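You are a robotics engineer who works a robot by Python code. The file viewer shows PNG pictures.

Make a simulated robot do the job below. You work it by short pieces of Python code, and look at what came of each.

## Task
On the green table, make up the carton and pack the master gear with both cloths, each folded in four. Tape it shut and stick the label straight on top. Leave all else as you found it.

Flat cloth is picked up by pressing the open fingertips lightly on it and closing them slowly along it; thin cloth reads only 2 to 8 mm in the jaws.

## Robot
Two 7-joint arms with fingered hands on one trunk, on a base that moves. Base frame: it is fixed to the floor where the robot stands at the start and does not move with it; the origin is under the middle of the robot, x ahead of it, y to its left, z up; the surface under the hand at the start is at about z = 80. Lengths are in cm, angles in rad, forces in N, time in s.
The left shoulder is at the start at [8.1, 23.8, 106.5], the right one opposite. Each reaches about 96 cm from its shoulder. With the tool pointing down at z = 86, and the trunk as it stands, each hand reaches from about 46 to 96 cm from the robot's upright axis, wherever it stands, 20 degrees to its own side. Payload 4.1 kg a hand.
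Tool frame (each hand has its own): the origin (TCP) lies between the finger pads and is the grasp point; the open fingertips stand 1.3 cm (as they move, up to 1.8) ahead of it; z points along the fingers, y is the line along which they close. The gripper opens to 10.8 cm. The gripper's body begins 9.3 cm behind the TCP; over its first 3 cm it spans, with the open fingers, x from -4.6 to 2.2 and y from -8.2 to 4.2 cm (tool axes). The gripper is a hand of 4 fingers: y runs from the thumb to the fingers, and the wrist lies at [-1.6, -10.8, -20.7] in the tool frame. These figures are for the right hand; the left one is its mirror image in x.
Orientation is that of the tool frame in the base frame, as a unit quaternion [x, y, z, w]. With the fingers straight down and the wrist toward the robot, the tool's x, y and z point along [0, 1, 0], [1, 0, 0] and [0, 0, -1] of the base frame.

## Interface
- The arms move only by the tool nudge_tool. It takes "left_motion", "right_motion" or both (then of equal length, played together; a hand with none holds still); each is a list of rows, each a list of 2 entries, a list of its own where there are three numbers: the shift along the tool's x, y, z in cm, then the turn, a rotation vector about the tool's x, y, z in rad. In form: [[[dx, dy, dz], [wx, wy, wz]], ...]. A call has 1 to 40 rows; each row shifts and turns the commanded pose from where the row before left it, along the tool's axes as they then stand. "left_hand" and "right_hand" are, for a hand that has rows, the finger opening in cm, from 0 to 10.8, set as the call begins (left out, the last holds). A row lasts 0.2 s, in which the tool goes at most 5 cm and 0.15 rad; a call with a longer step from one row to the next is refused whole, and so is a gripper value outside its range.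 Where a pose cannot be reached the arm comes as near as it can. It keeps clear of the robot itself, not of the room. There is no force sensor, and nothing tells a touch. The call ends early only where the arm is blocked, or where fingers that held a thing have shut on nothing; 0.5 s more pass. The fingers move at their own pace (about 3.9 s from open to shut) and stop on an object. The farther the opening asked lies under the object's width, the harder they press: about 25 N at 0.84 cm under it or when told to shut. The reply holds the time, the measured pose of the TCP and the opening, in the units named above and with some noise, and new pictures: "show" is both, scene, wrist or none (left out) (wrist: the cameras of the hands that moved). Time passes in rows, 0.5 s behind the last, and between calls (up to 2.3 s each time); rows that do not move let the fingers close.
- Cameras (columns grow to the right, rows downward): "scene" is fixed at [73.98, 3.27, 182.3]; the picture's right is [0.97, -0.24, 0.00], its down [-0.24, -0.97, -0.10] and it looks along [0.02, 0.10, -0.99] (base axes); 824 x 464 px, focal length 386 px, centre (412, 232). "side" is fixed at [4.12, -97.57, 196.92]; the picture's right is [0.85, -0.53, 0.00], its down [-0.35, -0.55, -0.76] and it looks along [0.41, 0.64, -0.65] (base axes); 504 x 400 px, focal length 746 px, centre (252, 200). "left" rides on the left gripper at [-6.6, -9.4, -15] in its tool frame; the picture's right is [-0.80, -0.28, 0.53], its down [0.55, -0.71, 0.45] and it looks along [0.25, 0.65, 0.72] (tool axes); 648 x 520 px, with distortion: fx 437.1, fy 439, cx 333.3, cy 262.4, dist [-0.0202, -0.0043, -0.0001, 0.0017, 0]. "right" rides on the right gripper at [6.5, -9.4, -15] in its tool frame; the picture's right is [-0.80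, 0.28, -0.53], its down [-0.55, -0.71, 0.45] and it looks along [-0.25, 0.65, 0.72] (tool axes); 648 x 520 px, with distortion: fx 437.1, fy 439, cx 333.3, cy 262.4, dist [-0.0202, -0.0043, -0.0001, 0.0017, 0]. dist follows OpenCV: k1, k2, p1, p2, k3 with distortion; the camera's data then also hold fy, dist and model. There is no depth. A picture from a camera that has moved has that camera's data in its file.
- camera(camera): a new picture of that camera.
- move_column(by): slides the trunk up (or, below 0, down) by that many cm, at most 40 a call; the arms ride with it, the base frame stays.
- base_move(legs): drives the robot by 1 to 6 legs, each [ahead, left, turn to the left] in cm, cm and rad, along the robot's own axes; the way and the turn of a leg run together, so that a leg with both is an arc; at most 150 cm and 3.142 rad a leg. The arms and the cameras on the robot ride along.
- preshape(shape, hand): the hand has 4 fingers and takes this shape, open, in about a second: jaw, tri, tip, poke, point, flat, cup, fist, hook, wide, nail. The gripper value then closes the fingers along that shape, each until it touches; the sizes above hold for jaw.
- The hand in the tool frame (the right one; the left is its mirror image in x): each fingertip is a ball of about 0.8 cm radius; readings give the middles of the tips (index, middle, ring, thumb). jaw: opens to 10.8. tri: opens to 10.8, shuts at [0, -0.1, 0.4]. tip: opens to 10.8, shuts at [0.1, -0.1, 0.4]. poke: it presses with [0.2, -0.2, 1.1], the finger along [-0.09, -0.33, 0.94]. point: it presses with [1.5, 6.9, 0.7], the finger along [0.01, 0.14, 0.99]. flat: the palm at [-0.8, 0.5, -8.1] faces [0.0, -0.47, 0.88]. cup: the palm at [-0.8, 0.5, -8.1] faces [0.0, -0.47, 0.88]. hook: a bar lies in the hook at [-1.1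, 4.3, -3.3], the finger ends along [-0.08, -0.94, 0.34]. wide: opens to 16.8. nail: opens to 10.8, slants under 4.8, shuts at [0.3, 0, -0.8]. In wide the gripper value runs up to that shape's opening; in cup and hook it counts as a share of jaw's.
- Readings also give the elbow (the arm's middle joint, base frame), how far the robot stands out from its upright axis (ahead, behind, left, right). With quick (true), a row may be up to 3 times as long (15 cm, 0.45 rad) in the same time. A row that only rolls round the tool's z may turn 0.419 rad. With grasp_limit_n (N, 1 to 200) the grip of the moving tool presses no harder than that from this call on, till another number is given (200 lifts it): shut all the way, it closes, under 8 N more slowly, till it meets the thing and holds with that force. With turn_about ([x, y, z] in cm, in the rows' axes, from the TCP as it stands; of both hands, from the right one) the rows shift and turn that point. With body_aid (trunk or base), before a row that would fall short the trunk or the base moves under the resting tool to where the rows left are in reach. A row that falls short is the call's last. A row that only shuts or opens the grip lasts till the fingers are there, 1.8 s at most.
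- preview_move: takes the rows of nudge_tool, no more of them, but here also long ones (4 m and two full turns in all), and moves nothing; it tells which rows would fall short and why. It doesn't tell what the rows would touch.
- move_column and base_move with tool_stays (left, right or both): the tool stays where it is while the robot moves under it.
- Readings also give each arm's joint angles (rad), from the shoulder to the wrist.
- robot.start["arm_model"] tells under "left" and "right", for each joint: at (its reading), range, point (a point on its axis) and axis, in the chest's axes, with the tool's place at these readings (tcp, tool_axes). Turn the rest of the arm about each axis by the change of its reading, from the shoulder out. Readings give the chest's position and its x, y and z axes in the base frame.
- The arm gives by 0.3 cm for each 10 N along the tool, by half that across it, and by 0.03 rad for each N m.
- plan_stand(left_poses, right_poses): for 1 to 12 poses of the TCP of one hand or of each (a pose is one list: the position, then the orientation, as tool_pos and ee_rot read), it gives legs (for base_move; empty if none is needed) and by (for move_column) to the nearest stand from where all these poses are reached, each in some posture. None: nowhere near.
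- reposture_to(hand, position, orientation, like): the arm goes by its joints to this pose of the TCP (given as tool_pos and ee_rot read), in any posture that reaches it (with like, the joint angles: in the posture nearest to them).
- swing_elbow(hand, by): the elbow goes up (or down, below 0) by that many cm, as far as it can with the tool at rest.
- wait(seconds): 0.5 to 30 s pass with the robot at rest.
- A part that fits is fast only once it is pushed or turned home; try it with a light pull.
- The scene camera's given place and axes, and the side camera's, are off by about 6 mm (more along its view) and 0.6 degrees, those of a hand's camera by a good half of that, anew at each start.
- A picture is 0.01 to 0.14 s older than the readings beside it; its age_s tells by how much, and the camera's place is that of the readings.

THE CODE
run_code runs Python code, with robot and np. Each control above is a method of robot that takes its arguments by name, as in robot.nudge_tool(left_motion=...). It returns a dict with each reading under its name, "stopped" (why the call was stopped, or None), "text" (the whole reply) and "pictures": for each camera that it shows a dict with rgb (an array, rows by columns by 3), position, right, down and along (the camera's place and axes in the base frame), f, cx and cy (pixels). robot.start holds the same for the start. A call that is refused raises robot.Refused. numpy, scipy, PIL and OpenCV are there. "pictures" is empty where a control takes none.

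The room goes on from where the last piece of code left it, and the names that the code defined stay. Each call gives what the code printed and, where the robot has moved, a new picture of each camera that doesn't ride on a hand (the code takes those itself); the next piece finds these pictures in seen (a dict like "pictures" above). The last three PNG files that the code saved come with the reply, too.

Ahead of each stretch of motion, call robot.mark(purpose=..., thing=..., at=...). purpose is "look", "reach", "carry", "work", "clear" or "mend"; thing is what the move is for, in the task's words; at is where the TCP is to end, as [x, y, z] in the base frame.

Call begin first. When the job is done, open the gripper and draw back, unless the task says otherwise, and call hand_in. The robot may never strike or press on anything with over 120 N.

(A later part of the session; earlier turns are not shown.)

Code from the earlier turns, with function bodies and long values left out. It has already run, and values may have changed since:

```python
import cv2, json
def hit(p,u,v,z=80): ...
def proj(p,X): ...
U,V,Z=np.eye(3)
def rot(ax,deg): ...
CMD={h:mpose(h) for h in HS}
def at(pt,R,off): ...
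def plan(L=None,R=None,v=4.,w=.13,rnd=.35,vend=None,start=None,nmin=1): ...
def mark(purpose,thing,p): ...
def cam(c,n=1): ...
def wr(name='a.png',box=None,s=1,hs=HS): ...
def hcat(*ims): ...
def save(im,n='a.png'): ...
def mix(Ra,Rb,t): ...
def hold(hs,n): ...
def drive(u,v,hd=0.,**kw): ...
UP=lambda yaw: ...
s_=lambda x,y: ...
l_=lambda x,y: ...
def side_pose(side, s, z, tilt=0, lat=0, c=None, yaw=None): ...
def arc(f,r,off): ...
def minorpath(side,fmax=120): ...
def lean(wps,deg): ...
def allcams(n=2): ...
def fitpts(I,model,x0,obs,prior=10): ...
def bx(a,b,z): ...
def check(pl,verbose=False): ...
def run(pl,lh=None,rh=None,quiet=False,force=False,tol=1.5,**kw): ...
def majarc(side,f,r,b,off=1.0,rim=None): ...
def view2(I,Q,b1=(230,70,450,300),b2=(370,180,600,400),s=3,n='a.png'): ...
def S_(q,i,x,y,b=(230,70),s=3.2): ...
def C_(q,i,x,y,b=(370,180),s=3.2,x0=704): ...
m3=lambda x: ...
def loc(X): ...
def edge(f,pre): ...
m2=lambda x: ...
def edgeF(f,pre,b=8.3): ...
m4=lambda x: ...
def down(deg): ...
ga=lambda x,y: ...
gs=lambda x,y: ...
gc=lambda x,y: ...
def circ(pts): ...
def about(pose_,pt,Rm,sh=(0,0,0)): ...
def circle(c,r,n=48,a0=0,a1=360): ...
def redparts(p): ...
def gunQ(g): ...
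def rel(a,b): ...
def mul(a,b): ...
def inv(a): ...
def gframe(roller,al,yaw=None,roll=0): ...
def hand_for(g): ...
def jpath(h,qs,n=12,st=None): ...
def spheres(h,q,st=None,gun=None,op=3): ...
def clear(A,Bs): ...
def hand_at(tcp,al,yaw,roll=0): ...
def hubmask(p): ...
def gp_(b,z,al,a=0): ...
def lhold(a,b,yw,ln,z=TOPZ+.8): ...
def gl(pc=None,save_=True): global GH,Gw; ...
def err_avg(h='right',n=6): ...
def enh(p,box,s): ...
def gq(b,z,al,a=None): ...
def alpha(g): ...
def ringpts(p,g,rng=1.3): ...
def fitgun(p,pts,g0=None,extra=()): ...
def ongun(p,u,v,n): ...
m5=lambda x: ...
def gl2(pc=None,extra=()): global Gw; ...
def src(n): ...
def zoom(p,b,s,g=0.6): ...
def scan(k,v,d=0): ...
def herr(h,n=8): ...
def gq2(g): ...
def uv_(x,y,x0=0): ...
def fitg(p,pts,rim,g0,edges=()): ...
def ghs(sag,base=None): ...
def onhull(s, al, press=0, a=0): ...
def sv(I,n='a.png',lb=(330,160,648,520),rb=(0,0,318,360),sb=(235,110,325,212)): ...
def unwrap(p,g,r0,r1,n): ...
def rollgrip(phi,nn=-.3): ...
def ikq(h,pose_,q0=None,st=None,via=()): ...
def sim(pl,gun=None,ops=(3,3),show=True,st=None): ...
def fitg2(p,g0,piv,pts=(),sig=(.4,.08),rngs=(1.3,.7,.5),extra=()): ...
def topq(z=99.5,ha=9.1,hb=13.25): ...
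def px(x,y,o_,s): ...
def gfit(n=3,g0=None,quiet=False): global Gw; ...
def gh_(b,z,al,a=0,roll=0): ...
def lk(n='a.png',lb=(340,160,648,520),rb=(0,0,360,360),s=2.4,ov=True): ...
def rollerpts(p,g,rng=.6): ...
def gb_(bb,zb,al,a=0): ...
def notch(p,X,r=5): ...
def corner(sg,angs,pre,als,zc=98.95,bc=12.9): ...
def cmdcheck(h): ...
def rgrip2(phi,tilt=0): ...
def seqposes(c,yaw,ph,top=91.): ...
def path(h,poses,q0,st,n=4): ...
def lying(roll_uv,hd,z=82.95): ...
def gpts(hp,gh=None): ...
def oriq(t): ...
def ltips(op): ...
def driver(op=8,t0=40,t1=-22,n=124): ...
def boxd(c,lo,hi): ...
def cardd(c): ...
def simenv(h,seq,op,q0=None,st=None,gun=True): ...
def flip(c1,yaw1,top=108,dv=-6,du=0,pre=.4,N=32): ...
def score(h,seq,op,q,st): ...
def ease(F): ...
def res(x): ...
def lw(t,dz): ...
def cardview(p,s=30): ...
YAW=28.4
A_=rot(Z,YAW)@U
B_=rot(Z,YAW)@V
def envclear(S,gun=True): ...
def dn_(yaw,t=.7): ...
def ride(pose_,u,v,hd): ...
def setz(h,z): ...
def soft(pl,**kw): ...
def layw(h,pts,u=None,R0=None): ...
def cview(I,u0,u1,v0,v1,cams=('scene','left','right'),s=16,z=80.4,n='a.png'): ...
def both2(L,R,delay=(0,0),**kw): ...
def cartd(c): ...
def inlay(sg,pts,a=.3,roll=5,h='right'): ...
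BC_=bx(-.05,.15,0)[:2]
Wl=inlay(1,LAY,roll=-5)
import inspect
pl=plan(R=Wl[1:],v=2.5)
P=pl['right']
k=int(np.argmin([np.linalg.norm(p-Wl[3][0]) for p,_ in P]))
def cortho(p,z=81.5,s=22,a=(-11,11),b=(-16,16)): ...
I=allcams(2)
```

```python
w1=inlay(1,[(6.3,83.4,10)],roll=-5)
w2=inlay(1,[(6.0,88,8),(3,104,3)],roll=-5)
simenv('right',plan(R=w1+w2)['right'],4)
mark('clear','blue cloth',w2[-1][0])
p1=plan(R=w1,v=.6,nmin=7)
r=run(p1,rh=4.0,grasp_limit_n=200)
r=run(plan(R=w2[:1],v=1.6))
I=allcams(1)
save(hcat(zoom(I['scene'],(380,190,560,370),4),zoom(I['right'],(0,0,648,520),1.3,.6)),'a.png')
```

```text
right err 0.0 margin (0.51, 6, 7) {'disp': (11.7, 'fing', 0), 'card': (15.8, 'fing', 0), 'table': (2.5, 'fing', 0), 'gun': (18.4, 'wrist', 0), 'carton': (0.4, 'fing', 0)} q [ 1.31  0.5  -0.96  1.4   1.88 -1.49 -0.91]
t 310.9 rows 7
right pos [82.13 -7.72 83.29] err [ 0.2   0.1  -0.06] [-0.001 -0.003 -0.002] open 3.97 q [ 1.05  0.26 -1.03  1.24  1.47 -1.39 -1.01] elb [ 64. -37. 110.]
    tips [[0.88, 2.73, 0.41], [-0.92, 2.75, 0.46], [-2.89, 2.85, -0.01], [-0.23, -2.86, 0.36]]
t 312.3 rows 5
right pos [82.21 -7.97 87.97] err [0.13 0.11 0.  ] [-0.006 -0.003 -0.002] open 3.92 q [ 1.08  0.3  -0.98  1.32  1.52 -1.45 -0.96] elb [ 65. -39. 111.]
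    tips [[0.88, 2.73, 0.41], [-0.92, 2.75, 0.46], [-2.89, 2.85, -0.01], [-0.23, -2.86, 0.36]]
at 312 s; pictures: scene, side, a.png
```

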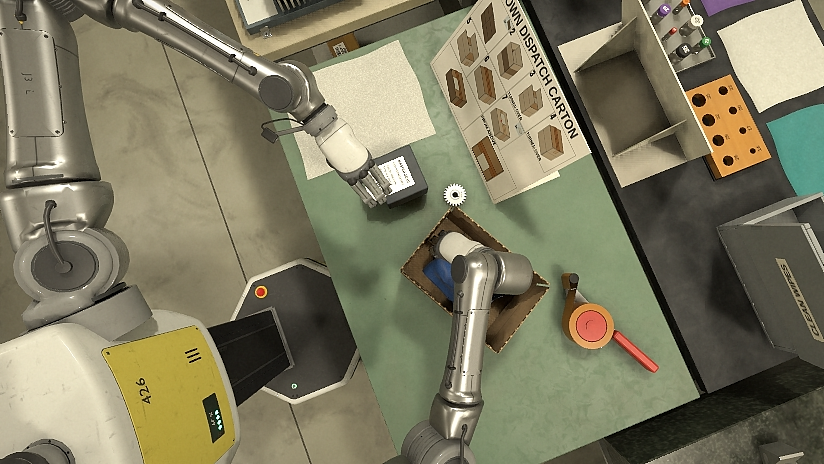

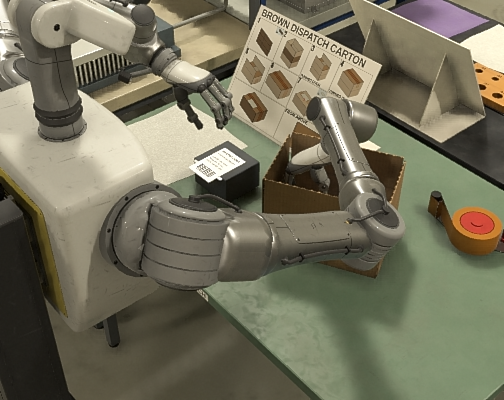

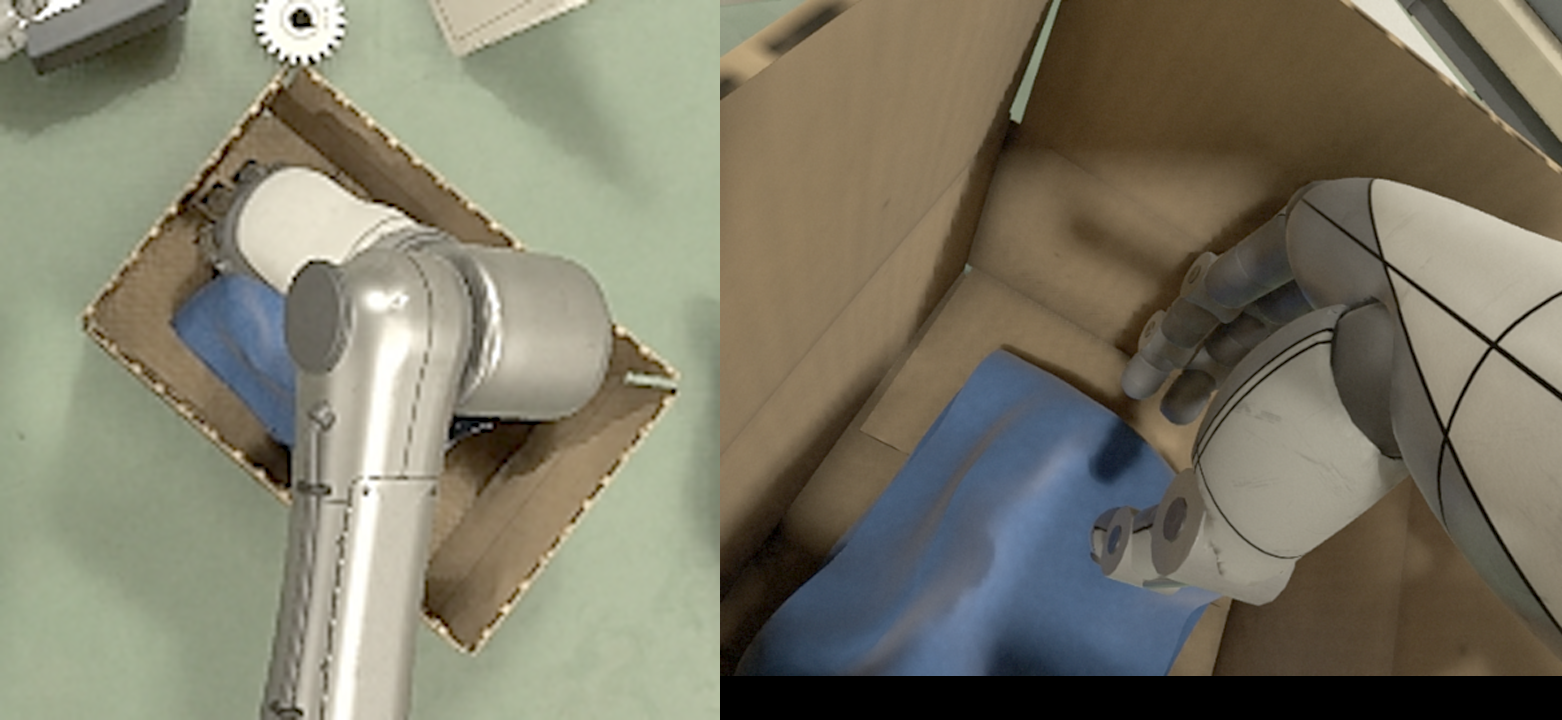

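```python
GEAR=np.array([90.5,7.3,81.0])
def gearpose(yaw,z,t=.7,roll=0): 
    R=dn_(yaw,t)@rot(V,roll); return at([GEAR[0],GEAR[1],z],R,[.1,0,.3])
for yaw in(-60,-70,-80,-90):
    for roll in (0,-6):
        print(yaw,roll,end=' ')
        simenv('left',plan(L=[gearpose(yaw,104,roll=roll),gearpose(yaw,81.1,roll=roll)])['left'],8)
WR=inlay(1,[(3.5,93,6),(0,105,2)],roll=-5)+[(np.array([72,-30,111.]),dn_(95))]
simenv('right',plan(R=WR)['right'],4)
```

```text
-60 0 left err 0.0 margin (0.3, 4, 0) {'disp': (-0.1, 'thumb', 11), 'card': (2.4, 'fing', 12), 'table': (-0.1, 'thumb', 12), 'gun': (23.8, 'fing', 10), 'carton': (3.0, 'hand', 8)} q [ 1.04  0.88 -1.42  1.48  1.59 -0.53 -0.37]
-60 -6 left err 0.0 margin (0.31, 4, 0) {'disp': (0.3, 'thumb', 11), 'card': (2.4, 'fing', 12), 'table': (-0.2, 'fing', 12), 'gun': (23.8, 'fing', 11), 'carton': (3.5, 'fing', 6)} q [ 0.99  0.83 -1.26  1.37  1.74 -0.69 -0.53]
-70 0 left err 0.0 margin (0.31, 4, 0) {'disp': (1.0, 'thumb', 11), 'card': (3.0, 'fing', 12), 'table': (-0.1, 'thumb', 12), 'gun': (23.8, 'fing', 11), 'carton': (2.3, 'fing', 7)} q [ 0.99  0.83 -1.24  1.39  1.73 -0.72 -0.72]
-70 -6 left err 0.0 margin (0.32, 4, 0) {'disp': (1.4, 'thumb', 11), 'card': (2.9, 'fing', 12), 'table': (-0.2, 'fing', 12), 'gun': (23.9, 'fing', 10), 'carton': (2.6, 'fing', 7)} q [ 0.96  0.77 -1.13  1.26  1.81 -0.89 -0.8 ]
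-80 0 left err 0.0 margin (0.32, 4, 0) {'disp': (2.2, 'thumb', 11), 'card': (3.6, 'fing', 12), 'table': (-0.1, 'thumb', 12), 'gun': (23.4, 'fing', 11), 'carton': (1.3, 'fing', 7)} q [ 0.96  0.77 -1.12  1.28  1.8  -0.91 -0.98]
-80 -6 left err 0.0 margin (0.33, 4, 0) {'disp': (2.6, 'thumb', 11), 'card': (3.6, 'fing', 12), 'table': (-0.2, 'fing', 12), 'gun': (23.4, 'fing', 10), 'carton': (1.6, 'fing', 7)} q [ 0.97  0.7  -1.05  1.13  1.84 -1.06 -1.02]
-90 0 left err 0.0 margin (0.33, 4, 0) {'disp': (3.4, 'thumb', 11), 'card': (4.4, 'fing', 12), 'table': (-0.1, 'thumb', 12), 'gun': (23.3, 'fing', 10), 'carton': (0.4, 'fing', 7)} q [ 0.97  0.7  -1.04  1.15  1.83 -1.08 -1.2 ]
-90 -6 left err 0.0 margin (0.34, 4, 0) {'disp': (3.8, 'thumb', 11), 'card': (4.4, 'fing', 12), 'table': (-0.2, 'fing', 12), 'gun': (23.2, 'fing', 10), 'carton': (0.7, 'fing', 7)} q [ 1.    0.63 -1.    0.99  1.86 -1.22 -1.23]
right err 0.0 margin (0.33, 4, 11) {'disp': (13.6, 'fing', 0), 'card': (17.6, 'fing', 0), 'table': (7.9, 'fing', 0), 'gun': (19.1, 'thumb', 0), 'carton': (1.6, 'fing', 0)} q [ 1.04  1.22 -0.74  2.19  1.97 -1.21 -0.51]
at 312 s; pictures: none, as the robot has not moved
```

```python
WR=inlay(1,[(3.5,93,6),(0,105,2)],roll=-5)+[(np.array([73,-31,110.]),dn_(95))]
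pl=both2([gearpose(-73,103,roll=-3)],WR,delay=(7,0),v=3.5)
sim(pl,None,(8,4)) if False else None
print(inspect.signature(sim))
mark('reach','master gear',gearpose(-73,81.1)[0])
r=run(pl,lh=8.2,rh=5.5)
I=allcams(2)
save(hcat(cortho(I['scene']),zoom(I['left'],(0,0,648,520),1.3,.8)),'a.png')
```

```text
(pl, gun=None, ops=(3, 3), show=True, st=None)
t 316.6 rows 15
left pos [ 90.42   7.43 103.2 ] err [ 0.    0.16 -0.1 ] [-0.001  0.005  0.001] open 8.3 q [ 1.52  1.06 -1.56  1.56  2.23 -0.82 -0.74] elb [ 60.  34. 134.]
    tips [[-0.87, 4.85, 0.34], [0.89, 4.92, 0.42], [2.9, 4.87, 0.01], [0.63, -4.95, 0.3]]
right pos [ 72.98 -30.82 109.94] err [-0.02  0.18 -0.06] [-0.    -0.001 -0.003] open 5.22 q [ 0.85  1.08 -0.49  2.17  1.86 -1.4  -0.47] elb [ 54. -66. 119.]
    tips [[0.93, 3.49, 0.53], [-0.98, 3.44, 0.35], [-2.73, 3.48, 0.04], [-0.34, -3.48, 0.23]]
at 317 s; pictures: scene, side, a.png
```

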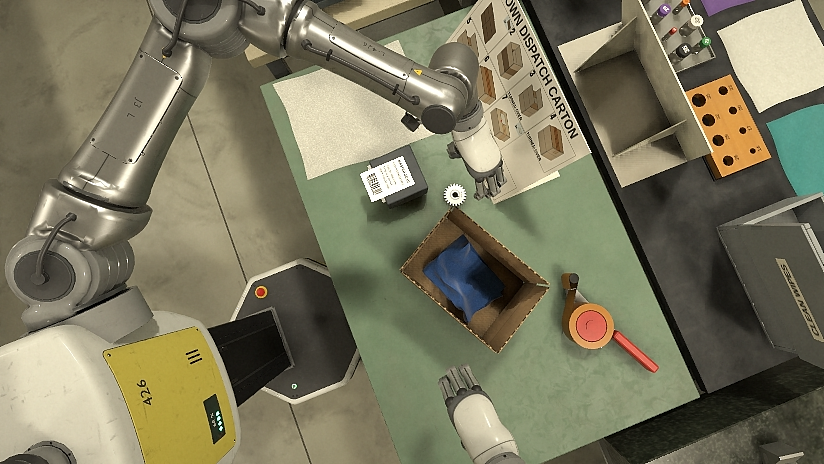

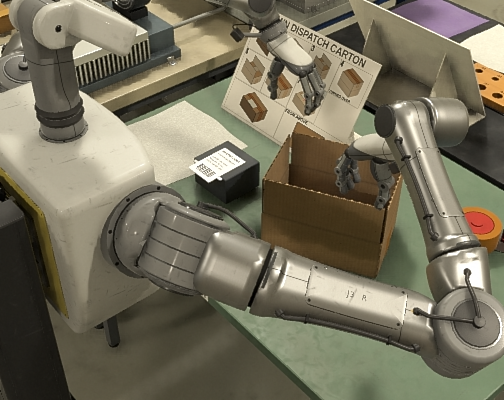

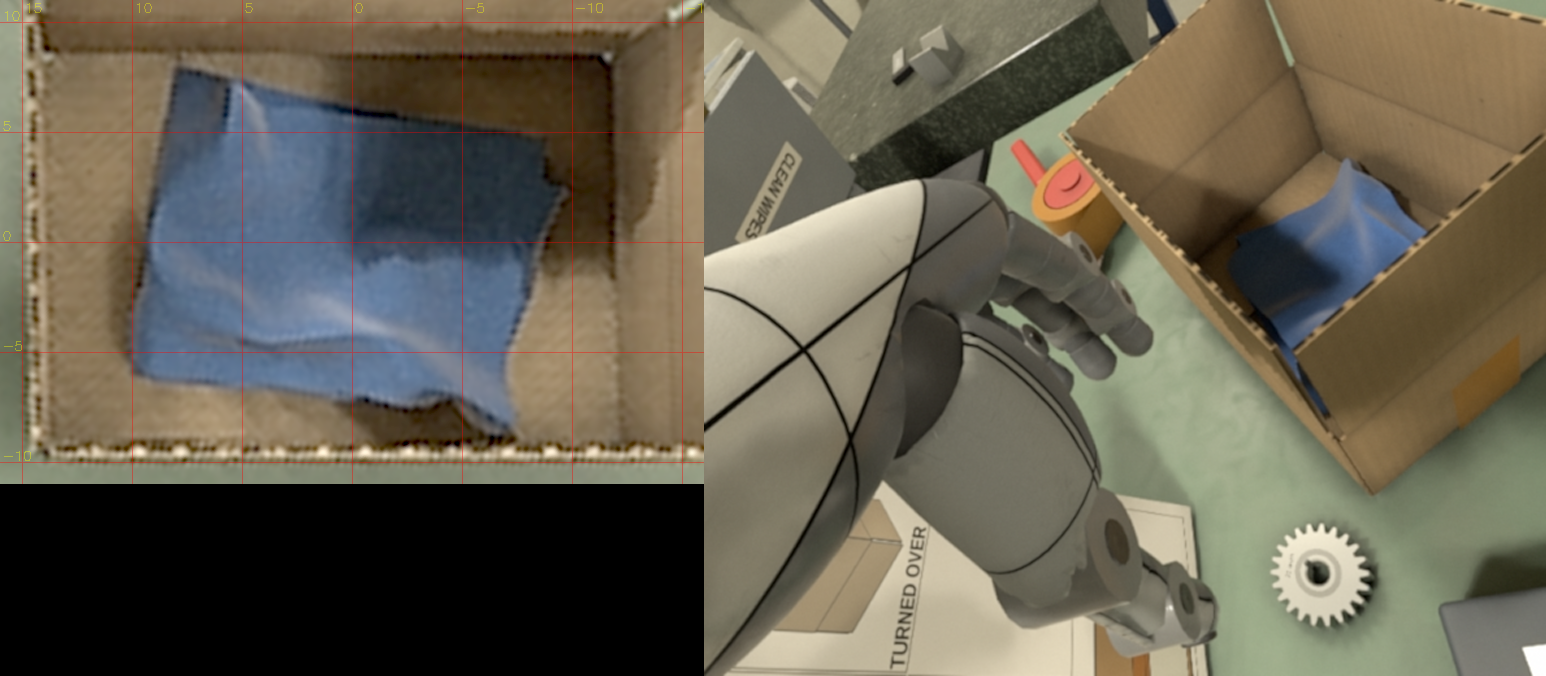

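```python
L_=I['left']; S_=I['scene']
save(hcat(zoom(L_,(420,385,530,495),6,1.2),zoom(S_,(435,175,475,215),16,1.2)))
for nm,p,bb in(('left',L_,(430,395,520,490)),('scene',S_,(440,180,470,209))):
    im=p['rgb'][bb[1]:bb[3],bb[0]:bb[2]].astype(int); m=(im[...,0]>165)&(im[...,0]>im[...,1]-6)
    ys,xs=np.nonzero(m); P=np.array([hit(p,x+bb[0],y+bb[1],81.5)[:2] for x,y in zip(xs,ys)],np.float32) if True else None
    c,r_=cv2.minEnclosingCircle(P); print(nm,np.round(c,2),round(r_,2))
```

```text
left [90.44  7.34] 2.91
scene [90.48  7.3 ] 2.99
at 317 s; pictures: a.png
```

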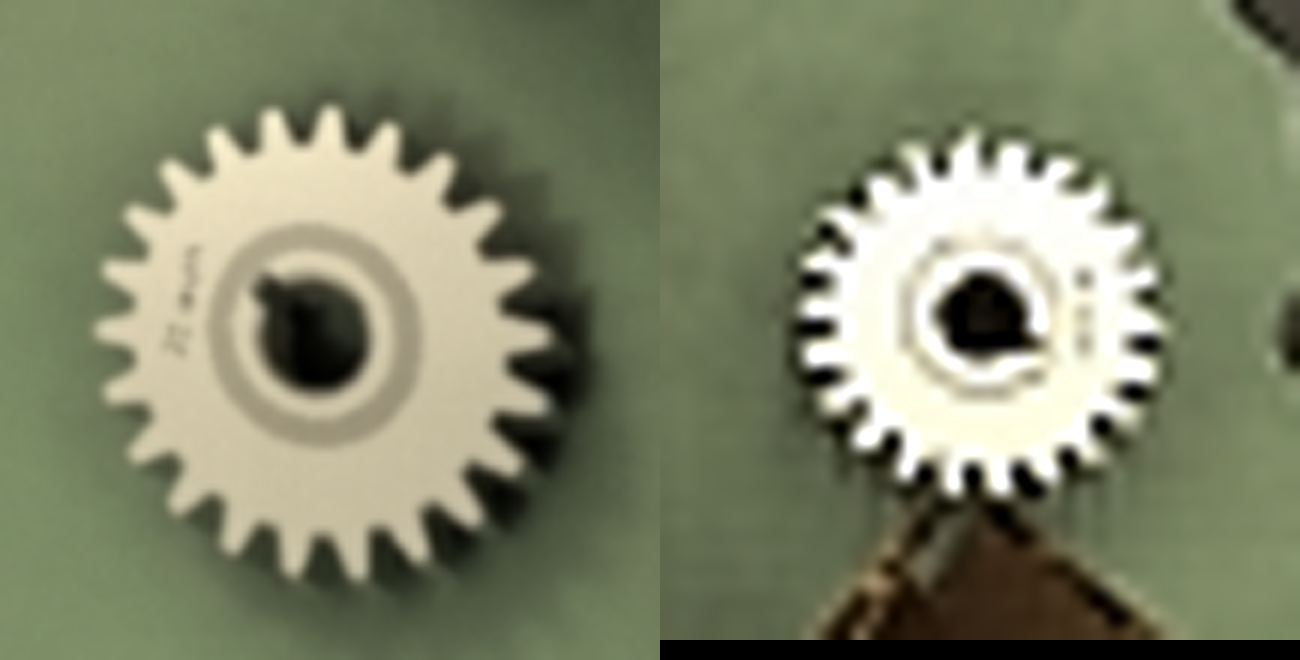

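```python
BC_=np.array(BC_,float); BC_[:2]=BC_[:2]+0.97*B_[:2]; print(BC_)
GEAR=np.array([90.45,7.33,81.0])
g1=gearpose(-73,81.1,roll=-2)
simenv('left',plan(L=[g1])['left'],8.2)
r=run(plan(L=[(g1[0]+[0,0,4],g1[1])],v=3.2))
I=wr(hs=['left'])
```

```text
[ 84.92331846 -12.93857481]
left err 0.0 margin (0.7, 5, 0) {'disp': (1.4, 'thumb', 6), 'card': (3.2, 'fing', 7), 'table': (-0.1, 'thumb', 7), 'gun': (23.6, 'fing', 6), 'carton': (2.0, 'fing', 7)} q [ 1.01  0.81 -1.24  1.31  1.85 -0.79 -0.85]
t 318.8 rows 8
left pos [90.31  7.46 85.23] err [-0.05  0.15 -0.17] [0.003 0.007 0.001] open 8.3 q [ 1.25  0.88 -1.58  1.38  2.15 -0.64 -0.9 ] elb [ 62.  32. 123.]
    tips [[-0.87, 4.85, 0.34], [0.89, 4.92, 0.42], [2.9, 4.87, 0.01], [0.63, -4.95, 0.3]]
at 319 s; pictures: scene, side, a.png
```

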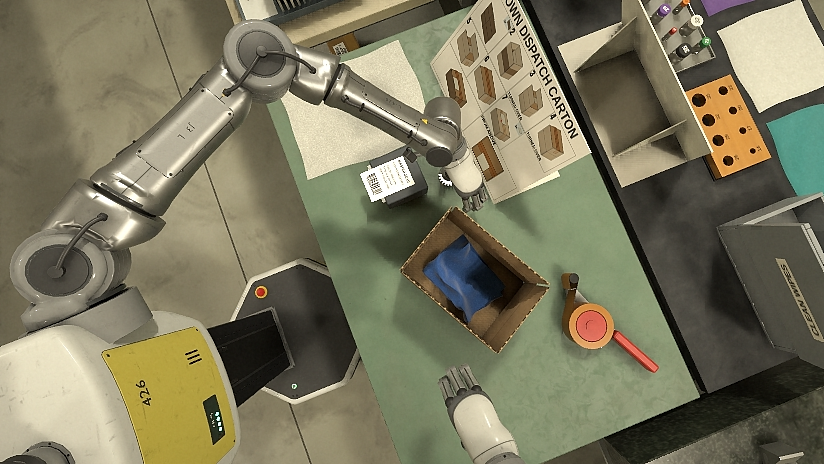

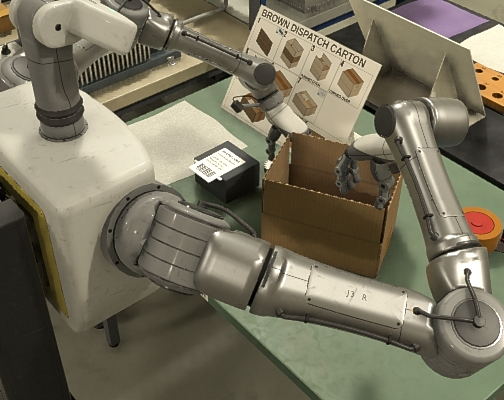

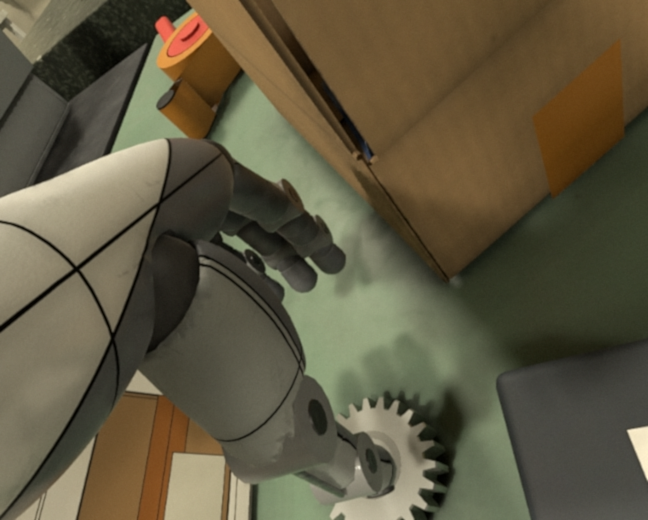

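```python
g1=gearpose(-73,81.2,roll=-2); g1=(g1[0]+[0.03,-.12,0],g1[1])
r=run(plan(L=[g1],v=1.4))
r=run(hold(['left'],6),lh=3.5,grasp_limit_n=18)
print(r['text'][:400])
I=wr(hs=['left'])
```

```text
t 320.5 rows 5
left pos [90.3   7.35 81.36] err [-0.09  0.16 -0.14] [0.003 0.009 0.001] open 8.3 q [ 1.2   0.83 -1.57  1.3   2.16 -0.63 -0.97] elb [ 63.  30. 121.]
    tips [[-0.87, 4.85, 0.34], [0.89, 4.92, 0.42], [2.9, 4.87, 0.01], [0.63, -4.95, 0.3]]
t 322.8 rows 6
left pos [90.33  7.38 81.36] err [-0.06  0.19 -0.14] [0.003 0.007 0.001] open 3.46 q [ 1.2   0.83 -1.57  1.3   2.16 -0.63 -0.97] elb [ 63.  30. 121.]
    tips [[-0.9, 2.47, 0.42], [1.03, 2.48, 0.29], [2.74, 2.64, 0.0], [0.23, -2.58, 0.28]]
time_s: 322.8
left_tool_pos: [88.58, 19.18, 81.36]
left_ee_rot: [0.977, 0.213, -0.019, 0.008]
left_opening: 3.46
left_shape: jaw
left_fingertips: [[-0.9, 2.47, 0.42], [1.03, 2.48, 0.29], [2.74, 2.64, 0.0], [0.23, -2.58, 0.28]]
left_joint angles: [1.201, 0.829, -1.573, 1.302, 2.164, -0.63, -0.969]
left_elbow: [58.1, 38.4, 120.7]
right_tool_pos: [76.41, -20.98, 109.94]
right_ee_rot: [-0.108, 0.994,
at 323 s; pictures: scene, side, a.png
```

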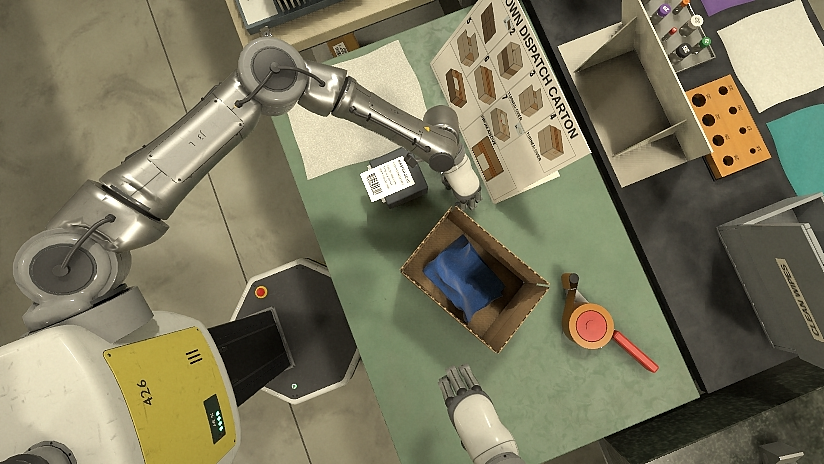

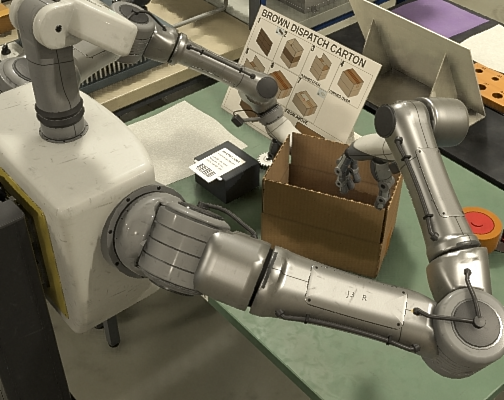

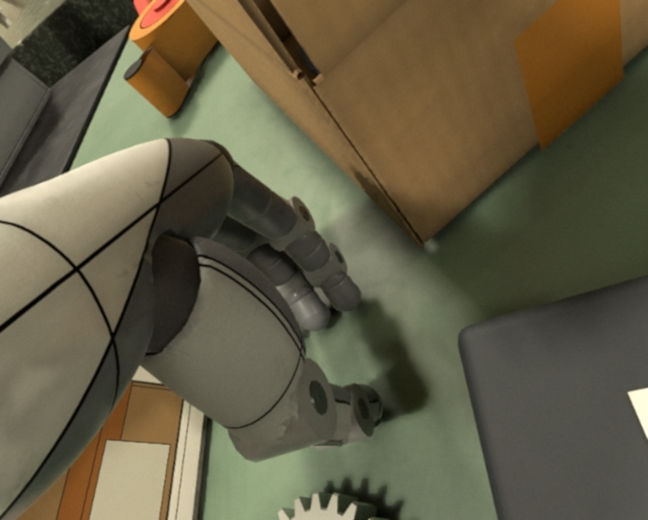

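```python
I2=allcams(2)
L2=I2['left']
print(hit(L2,320,500,81.5), hit(L2,282,512,81.5))
print('proj old centre',proj(L2,np.array([90.45,7.33,81.5])), proj(I2['side'],np.array([90.45,7.33,81.5])))
save(hcat(zoom(I2['side'],(220,110,310,200),7,1),zoom(I2['scene'],(410,140,500,230),7,1)),'a.png')
save(hcat(zoom(I2['left'],(200,280,480,520),3,1),I2['right']['rgb']),'b.png')
```

```text
[91.21346285 13.20097341 81.5       ] [92.8699644  13.49762753 81.5       ]
proj old centre [334.98149161 342.50179472] [287.47176656 176.46523196]
at 323 s; pictures: a.png, b.png
```

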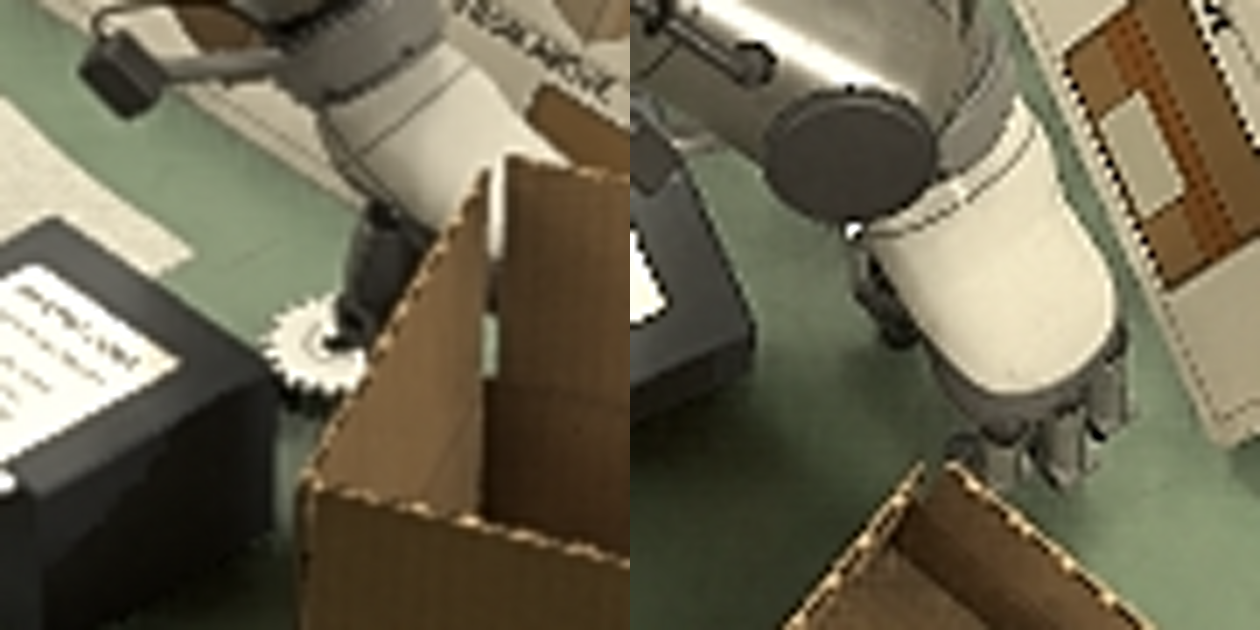

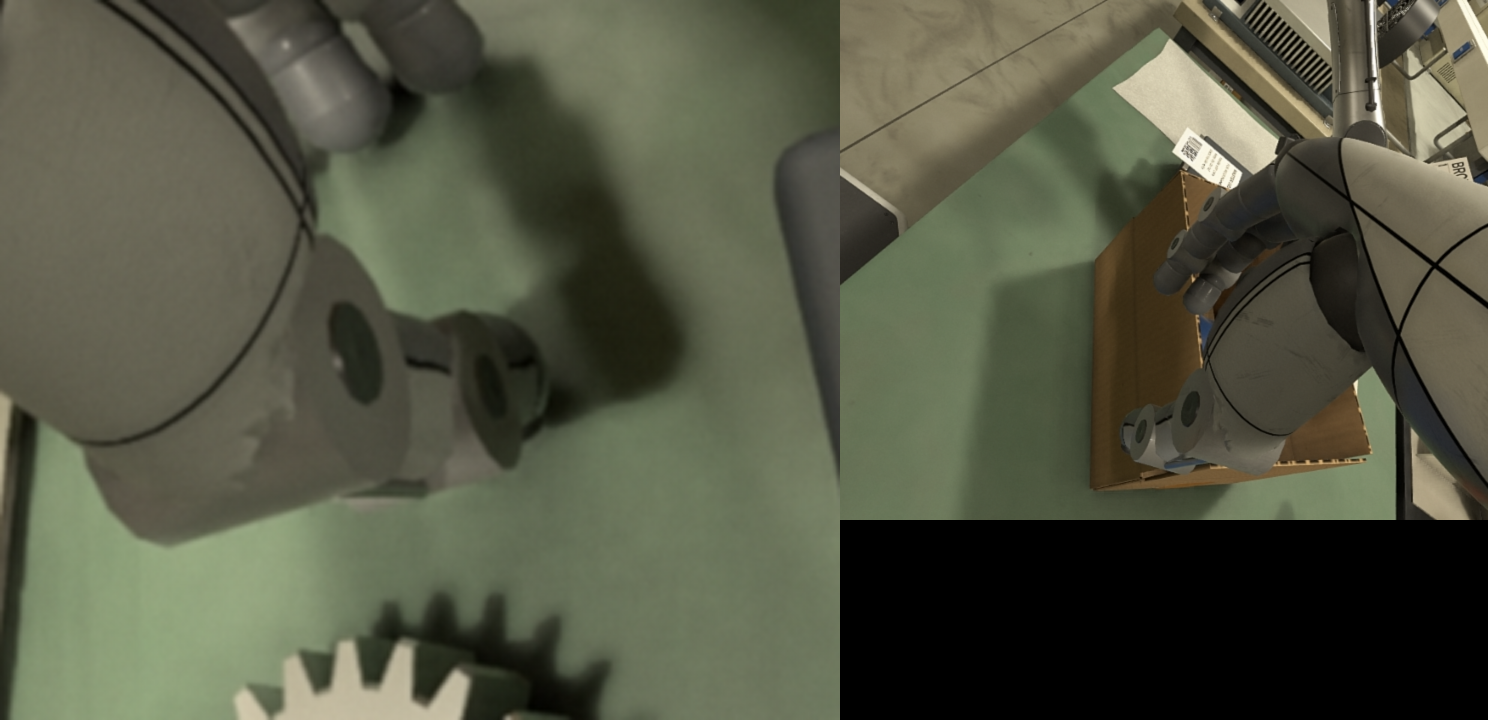

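```python
pts=[(240,692),(292,655),(345,641),(406,641),(466,673)]
P=np.array([hit(L2,200+x/3,280+y/3,81.55)[:2] for x,y in pts]); print(P.round(2))
from scipy.optimize import least_squares
s=least_squares(lambda c:np.linalg.norm(P-c,axis=1)-2.92,[91,16]); print(s.x,s.fun)
print(hit(I2['side'],220+325/7,110+345/7,81.55), proj(I2['side'],np.array([*s.x,81.55])))
GEAR=np.array([*s.x,81.0])
for yaw in(-73,-82,-90):
    g1=gearpose(yaw,81.2,roll=-2); c=CMD['left']
    simenv('left',plan(L=[(c[0]+[0,0,4],c[1]),(g1[0]+[0,0,5],g1[1]),g1])['left'],8.2)
```

```text
[[92.93 13.45]
 [92.16 13.09]
 [91.39 12.99]
 [90.55 13.05]
 [89.77 13.43]]
[91.31436764 15.88974537] [ 0.00116086  0.00267263 -0.01882857  0.02522909 -0.01069542]
[90.93014419 15.83647267 81.55      ] [267.43092896 158.58600842]
left err 0.0 margin (0.77, 5, 0) {'disp': (1.4, 'thumb', 0), 'card': (2.3, 'fing', 5), 'table': (0.0, 'thumb', 5), 'gun': (23.5, 'fing', 0), 'carton': (2.0, 'fing', 0)} q [ 0.97  0.86 -1.15  1.15  1.97 -0.93 -1.09]
left err 0.0 margin (0.77, 5, 0) {'disp': (1.4, 'thumb', 0), 'card': (3.0, 'fing', 5), 'table': (0.0, 'thumb', 5), 'gun': (23.5, 'fing', 0), 'carton': (2.0, 'fing', 0)} q [ 0.99  0.79 -1.09  1.03  1.99 -1.08 -1.28]
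left err 0.0 margin (0.76, 5, 2) {'disp': (1.4, 'thumb', 0), 'card': (3.6, 'fing', 5), 'table': (0.0, 'thumb', 5), 'gun': (23.5, 'fing', 0), 'carton': (2.0, 'fing', 0)} q [ 1.01  0.73 -1.07  0.9   1.99 -1.22 -1.44]
at 323 s; pictures: none, as the robot has not moved
```

```python
g1=gearpose(-80,81.2,roll=-2); g1=(g1[0]+[0.05,-.15,0],g1[1]); c=CMD['left']
mark('mend','master gear',g1[0])
r=run(plan(L=[(c[0]+[0,0,4.5],c[1]),(g1[0]+[0,0,4.3],g1[1])],v=1.8),lh=8.2,grasp_limit_n=200)
I=wr(hs=['left']); print(proj(I['left'],np.array([GEAR[0],GEAR[1],81.55])))
```

```text
t 325.7 rows 9
left pos [91.21 15.86 85.77] err [-0.07  0.14 -0.03] [-0.003  0.001  0.005] open 7.9 q [ 1.17  0.92 -1.4   1.17  2.24 -0.93 -1.24] elb [ 61.  33. 122.]
    tips [[-0.85, 4.8, 0.37], [0.88, 4.83, 0.4], [2.85, 4.89, 0.04], [0.48, -4.75, 0.23]]
[379.55655316 374.37036163]
at 326 s; pictures: scene, side, a.png
```

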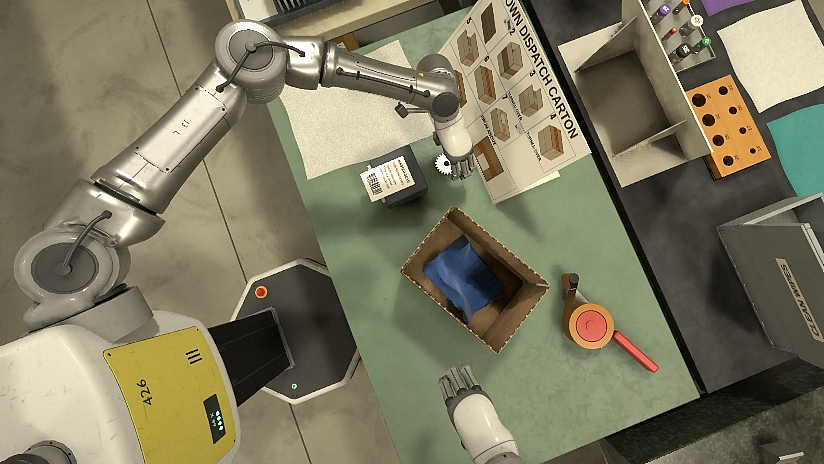

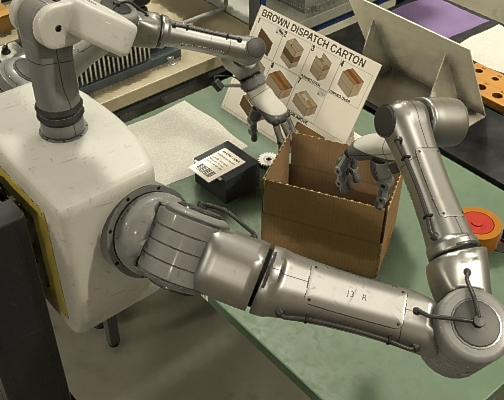

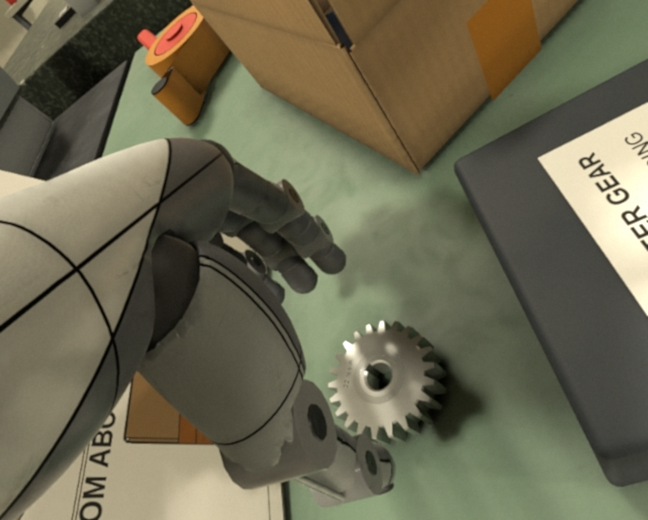

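```python
r=run(plan(L=[g1],v=1.5))
I=wr(hs=['left']); L_=I['left']; c_=proj(L_,np.array([GEAR[0],GEAR[1],81.55])); print(c_)
pa=L_['rgb'][int(c_[1])-35:int(c_[1])+35,int(c_[0])+5:int(c_[0])+40].reshape(-1,3).astype(int)
fr=np.mean(pa[:,1]-pa[:,0]<6); print('not green',fr)
if fr>.6:
    r=run(hold(['left'],6),lh=3.8,grasp_limit_n=18)
    J=cam('left',1); save(hcat(L_['rgb'],J['rgb']))
```

```text
t 327.0 rows 5
left pos [91.19 15.83 81.42] err [-0.09  0.1  -0.08] [-0.003  0.001  0.005] open 7.9 q [ 1.11  0.84 -1.4   1.05  2.25 -0.93 -1.32] elb [ 61.  32. 119.]
    tips [[-0.85, 4.8, 0.37], [0.88, 4.83, 0.4], [2.85, 4.89, 0.04], [0.48, -4.75, 0.23]]
[335.32216451 345.03277759]
not green 1.0
t 329.5 rows 6
left pos [91.19 15.86 81.44] err [-0.08  0.13 -0.06] [-0.003  0.001  0.005] open 4.94 q [ 1.11  0.84 -1.39  1.05  2.25 -0.93 -1.32] elb [ 61.  32. 119.]
    tips [[-0.91, 3.29, 0.42], [1.0, 3.51, 0.48], [2.69, 2.63, 0.06], [0.38, -3.21, 0.35]]
at 330 s; pictures: scene, side, a.png
```

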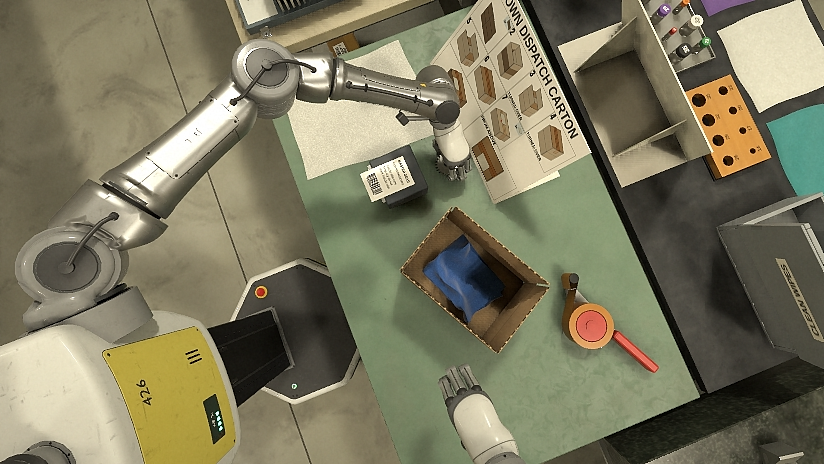

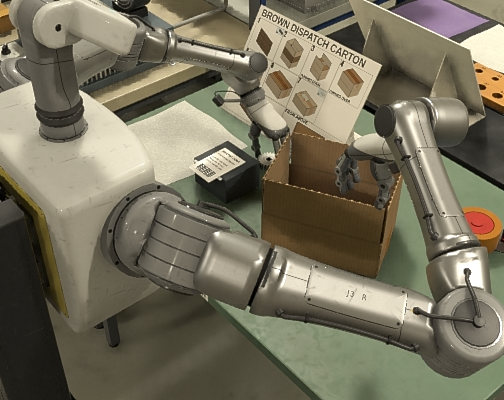

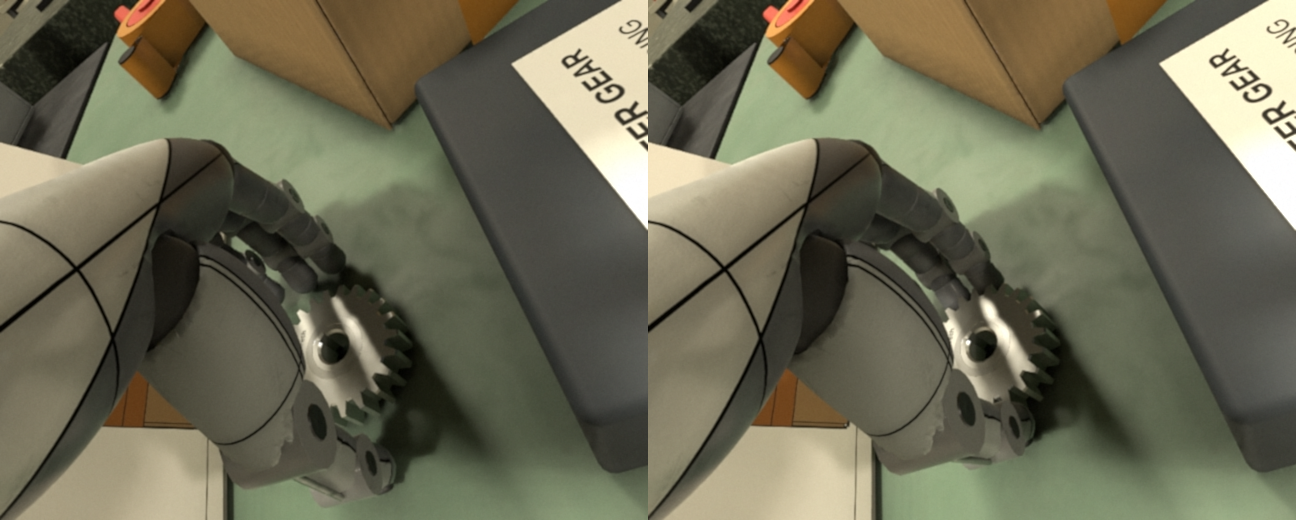

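```python
def gset(b,z,ln,roll,a=0):
    R=dn_(YAW-90)@rot(V,roll); R=rot(A_,ln)@R
    return at(bx(a,b,z),R,[.1,0,.6])
c=CMD['left']
for b,ln,roll,a in[(-1,0,0,0),(-2,6,0,0.3),(-2,6,4,0.3),(-2,6,-4,.3),(-2.5,8,-4,.3),(-2.5,-6,-4,.3)]:
    W=[(c[0]+[0,0,21],c[1]),gset(b,104,ln,roll,a),gset(b,82.4,ln,roll,a)]
    print(b,ln,roll,loc(W[-1][0]+W[-1][1]@[1.6,-10.8,-20.7]),loc(W[-1][0]+W[-1][1]@[-6.6,-9.4,-15]),end=' '); simenv('left',plan(L=W)['left'],6.5)
```

```text
-1 0 0 [  1.5   10.06 103.57] [-6.7   8.59 97.88] left err 0.0 margin (0.64, 4, 11) {'disp': (3.3, 'thumb', 0), 'card': (3.9, 'fing', 0), 'table': (1.6, 'thumb', 18), 'gun': (11.7, 'fing', 17), 'carton': (-2.3, 'wrist', 18)} q [ 1.01  0.59 -1.36  1.63  0.96 -0.7   0.27]
-2 6 0 [  1.8    6.79 104.61] [-6.4   5.92 98.8 ] left err 0.0 margin (0.68, 5, 0) {'disp': (3.3, 'thumb', 0), 'card': (3.9, 'fing', 0), 'table': (1.2, 'fing', 18), 'gun': (10.5, 'fing', 17), 'carton': (-0.4, 'cam', 18)} q [ 1.09  0.53 -1.39  1.55  1.06 -0.78  0.24]
-2 6 4 [  0.31   6.78 104.66] [-7.47  5.97 98.3 ] left err 0.0 margin (0.68, 4, 11) {'disp': (3.3, 'thumb', 0), 'card': (3.9, 'fing', 0), 'table': (1.2, 'fing', 18), 'gun': (10.7, 'fing', 17), 'carton': (-1.5, 'cam', 18)} q [ 1.08  0.53 -1.41  1.58  0.94 -0.8   0.31]
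-2 6 -4 [  3.28   6.8  104.45] [-5.3   5.88 99.23] left err 0.0 margin (0.68, 5, 0) {'disp': (3.3, 'thumb', 0), 'card': (3.9, 'fing', 0), 'table': (1.0, 'fing', 18), 'gun': (10.3, 'fing', 17), 'carton': (0.1, 'wrist', 18)} q [ 1.09  0.53 -1.37  1.51  1.18 -0.78  0.17]
-2.5 8 -4 [  3.28   5.53 104.74] [-5.3   4.79 99.49] left err 0.0 margin (0.68, 5, 0) {'disp': (3.3, 'thumb', 0), 'card': (3.9, 'fing', 0), 'table': (0.9, 'fing', 19), 'gun': (9.9, 'fing', 18), 'carton': (0.3, 'wrist', 19)} q [ 1.11  0.5  -1.37  1.47  1.2  -0.82  0.16]
-2.5 -6 -4 [  3.28  10.69 102.14] [-5.3   8.71 97.22] left err 0.0 margin (0.68, 4, 12) {'disp': (3.3, 'thumb', 0), 'card': (3.9, 'fing', 0), 'table': (1.1, 'thumb', 19), 'gun': (10.5, 'fing', 18), 'carton': (-3.8, 'wrist', 19)} q [ 0.97  0.58 -1.3   1.57  1.08 -0.6   0.15]
at 330 s; pictures: none, as the robot has not moved
```

```python
gs=lambda z:gset(-2,z,6,-3,.3)
W=[(c[0]+[0,0,10],c[1]),(c[0]+[-1,-4,22],mix(c[1],gs(104)[1],.3)),gs(104.5),gs(85)]
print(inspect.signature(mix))
pl=plan(L=W,v=3.4); simenv('left',pl['left'],6.5)
mark('carry','master gear',gs(82.4)[0])
r=run(pl)
I=allcams(1); save(hcat(zoom(I['scene'],(380,190,560,370),4),zoom(I['left'],(0,0,648,520),1.3,.6)),'a.png')
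```

```text
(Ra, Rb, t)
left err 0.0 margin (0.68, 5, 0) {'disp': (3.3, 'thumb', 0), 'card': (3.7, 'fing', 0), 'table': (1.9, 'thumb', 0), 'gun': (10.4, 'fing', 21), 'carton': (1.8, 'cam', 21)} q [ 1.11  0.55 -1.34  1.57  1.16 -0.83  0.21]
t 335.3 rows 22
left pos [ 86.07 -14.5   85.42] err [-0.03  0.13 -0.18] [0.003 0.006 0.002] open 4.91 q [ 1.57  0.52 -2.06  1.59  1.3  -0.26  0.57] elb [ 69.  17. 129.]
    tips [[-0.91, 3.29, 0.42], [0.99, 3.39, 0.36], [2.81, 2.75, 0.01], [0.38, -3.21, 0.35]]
at 335 s; pictures: scene, side, a.png
```

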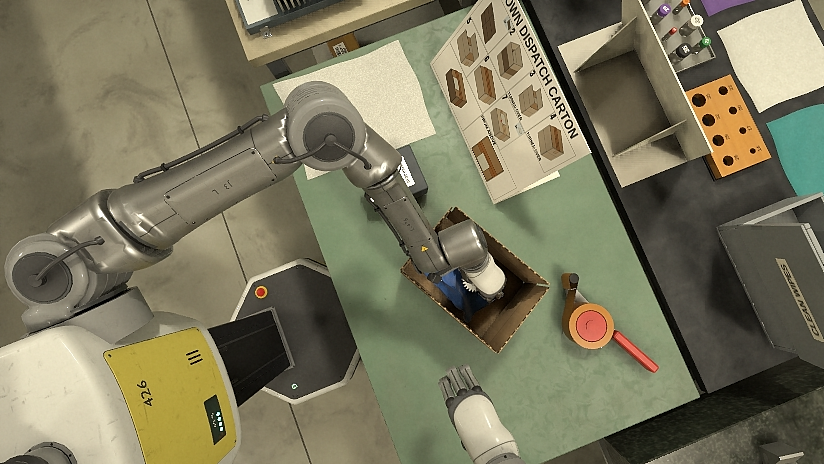

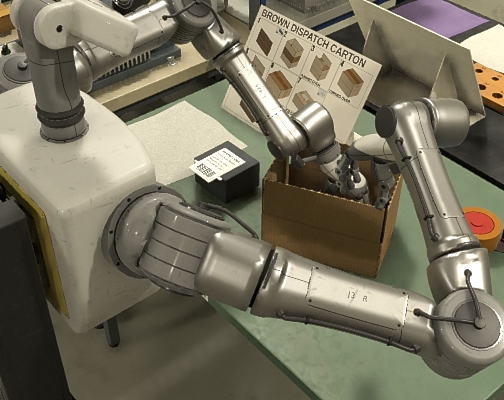

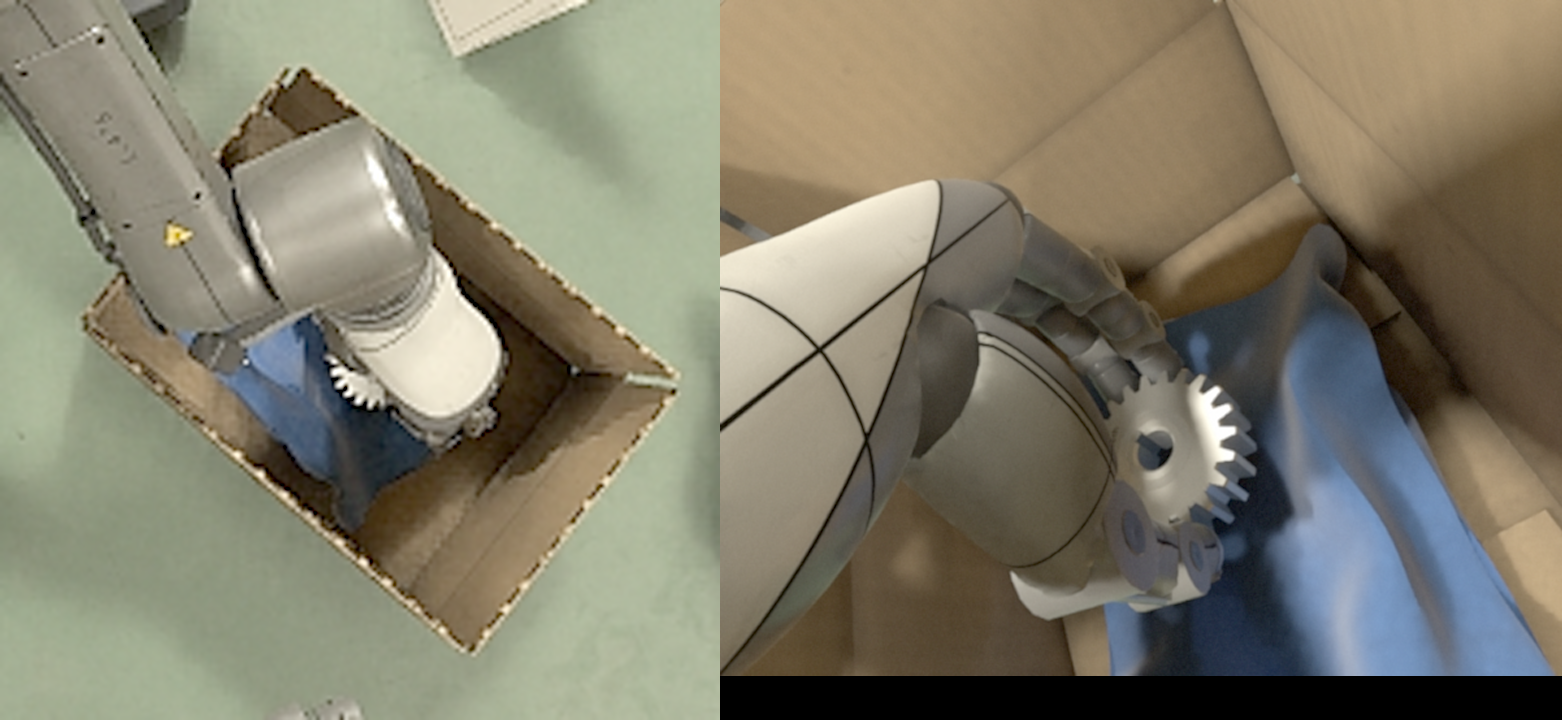

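```python
r=run(plan(L=[gs(82.45)],v=.8))
I=allcams(1); save(hcat(zoom(I['scene'],(380,190,560,370),4),zoom(I['left'],(0,0,648,520),1.3,.6)),'a.png')
```

```text
t 336.8 rows 5
left pos [ 86.01 -14.51  83.  ] err [-0.1   0.13 -0.05] [0.003 0.006 0.002] open 4.9 q [ 1.52  0.5  -2.05  1.55  1.26 -0.25  0.57] elb [ 68.  16. 127.]
    tips [[-0.91, 3.29, 0.42], [0.93, 3.49, 0.38], [2.81, 2.75, 0.01], [0.38, -3.21, 0.35]]
at 337 s; pictures: scene, side, a.png
```

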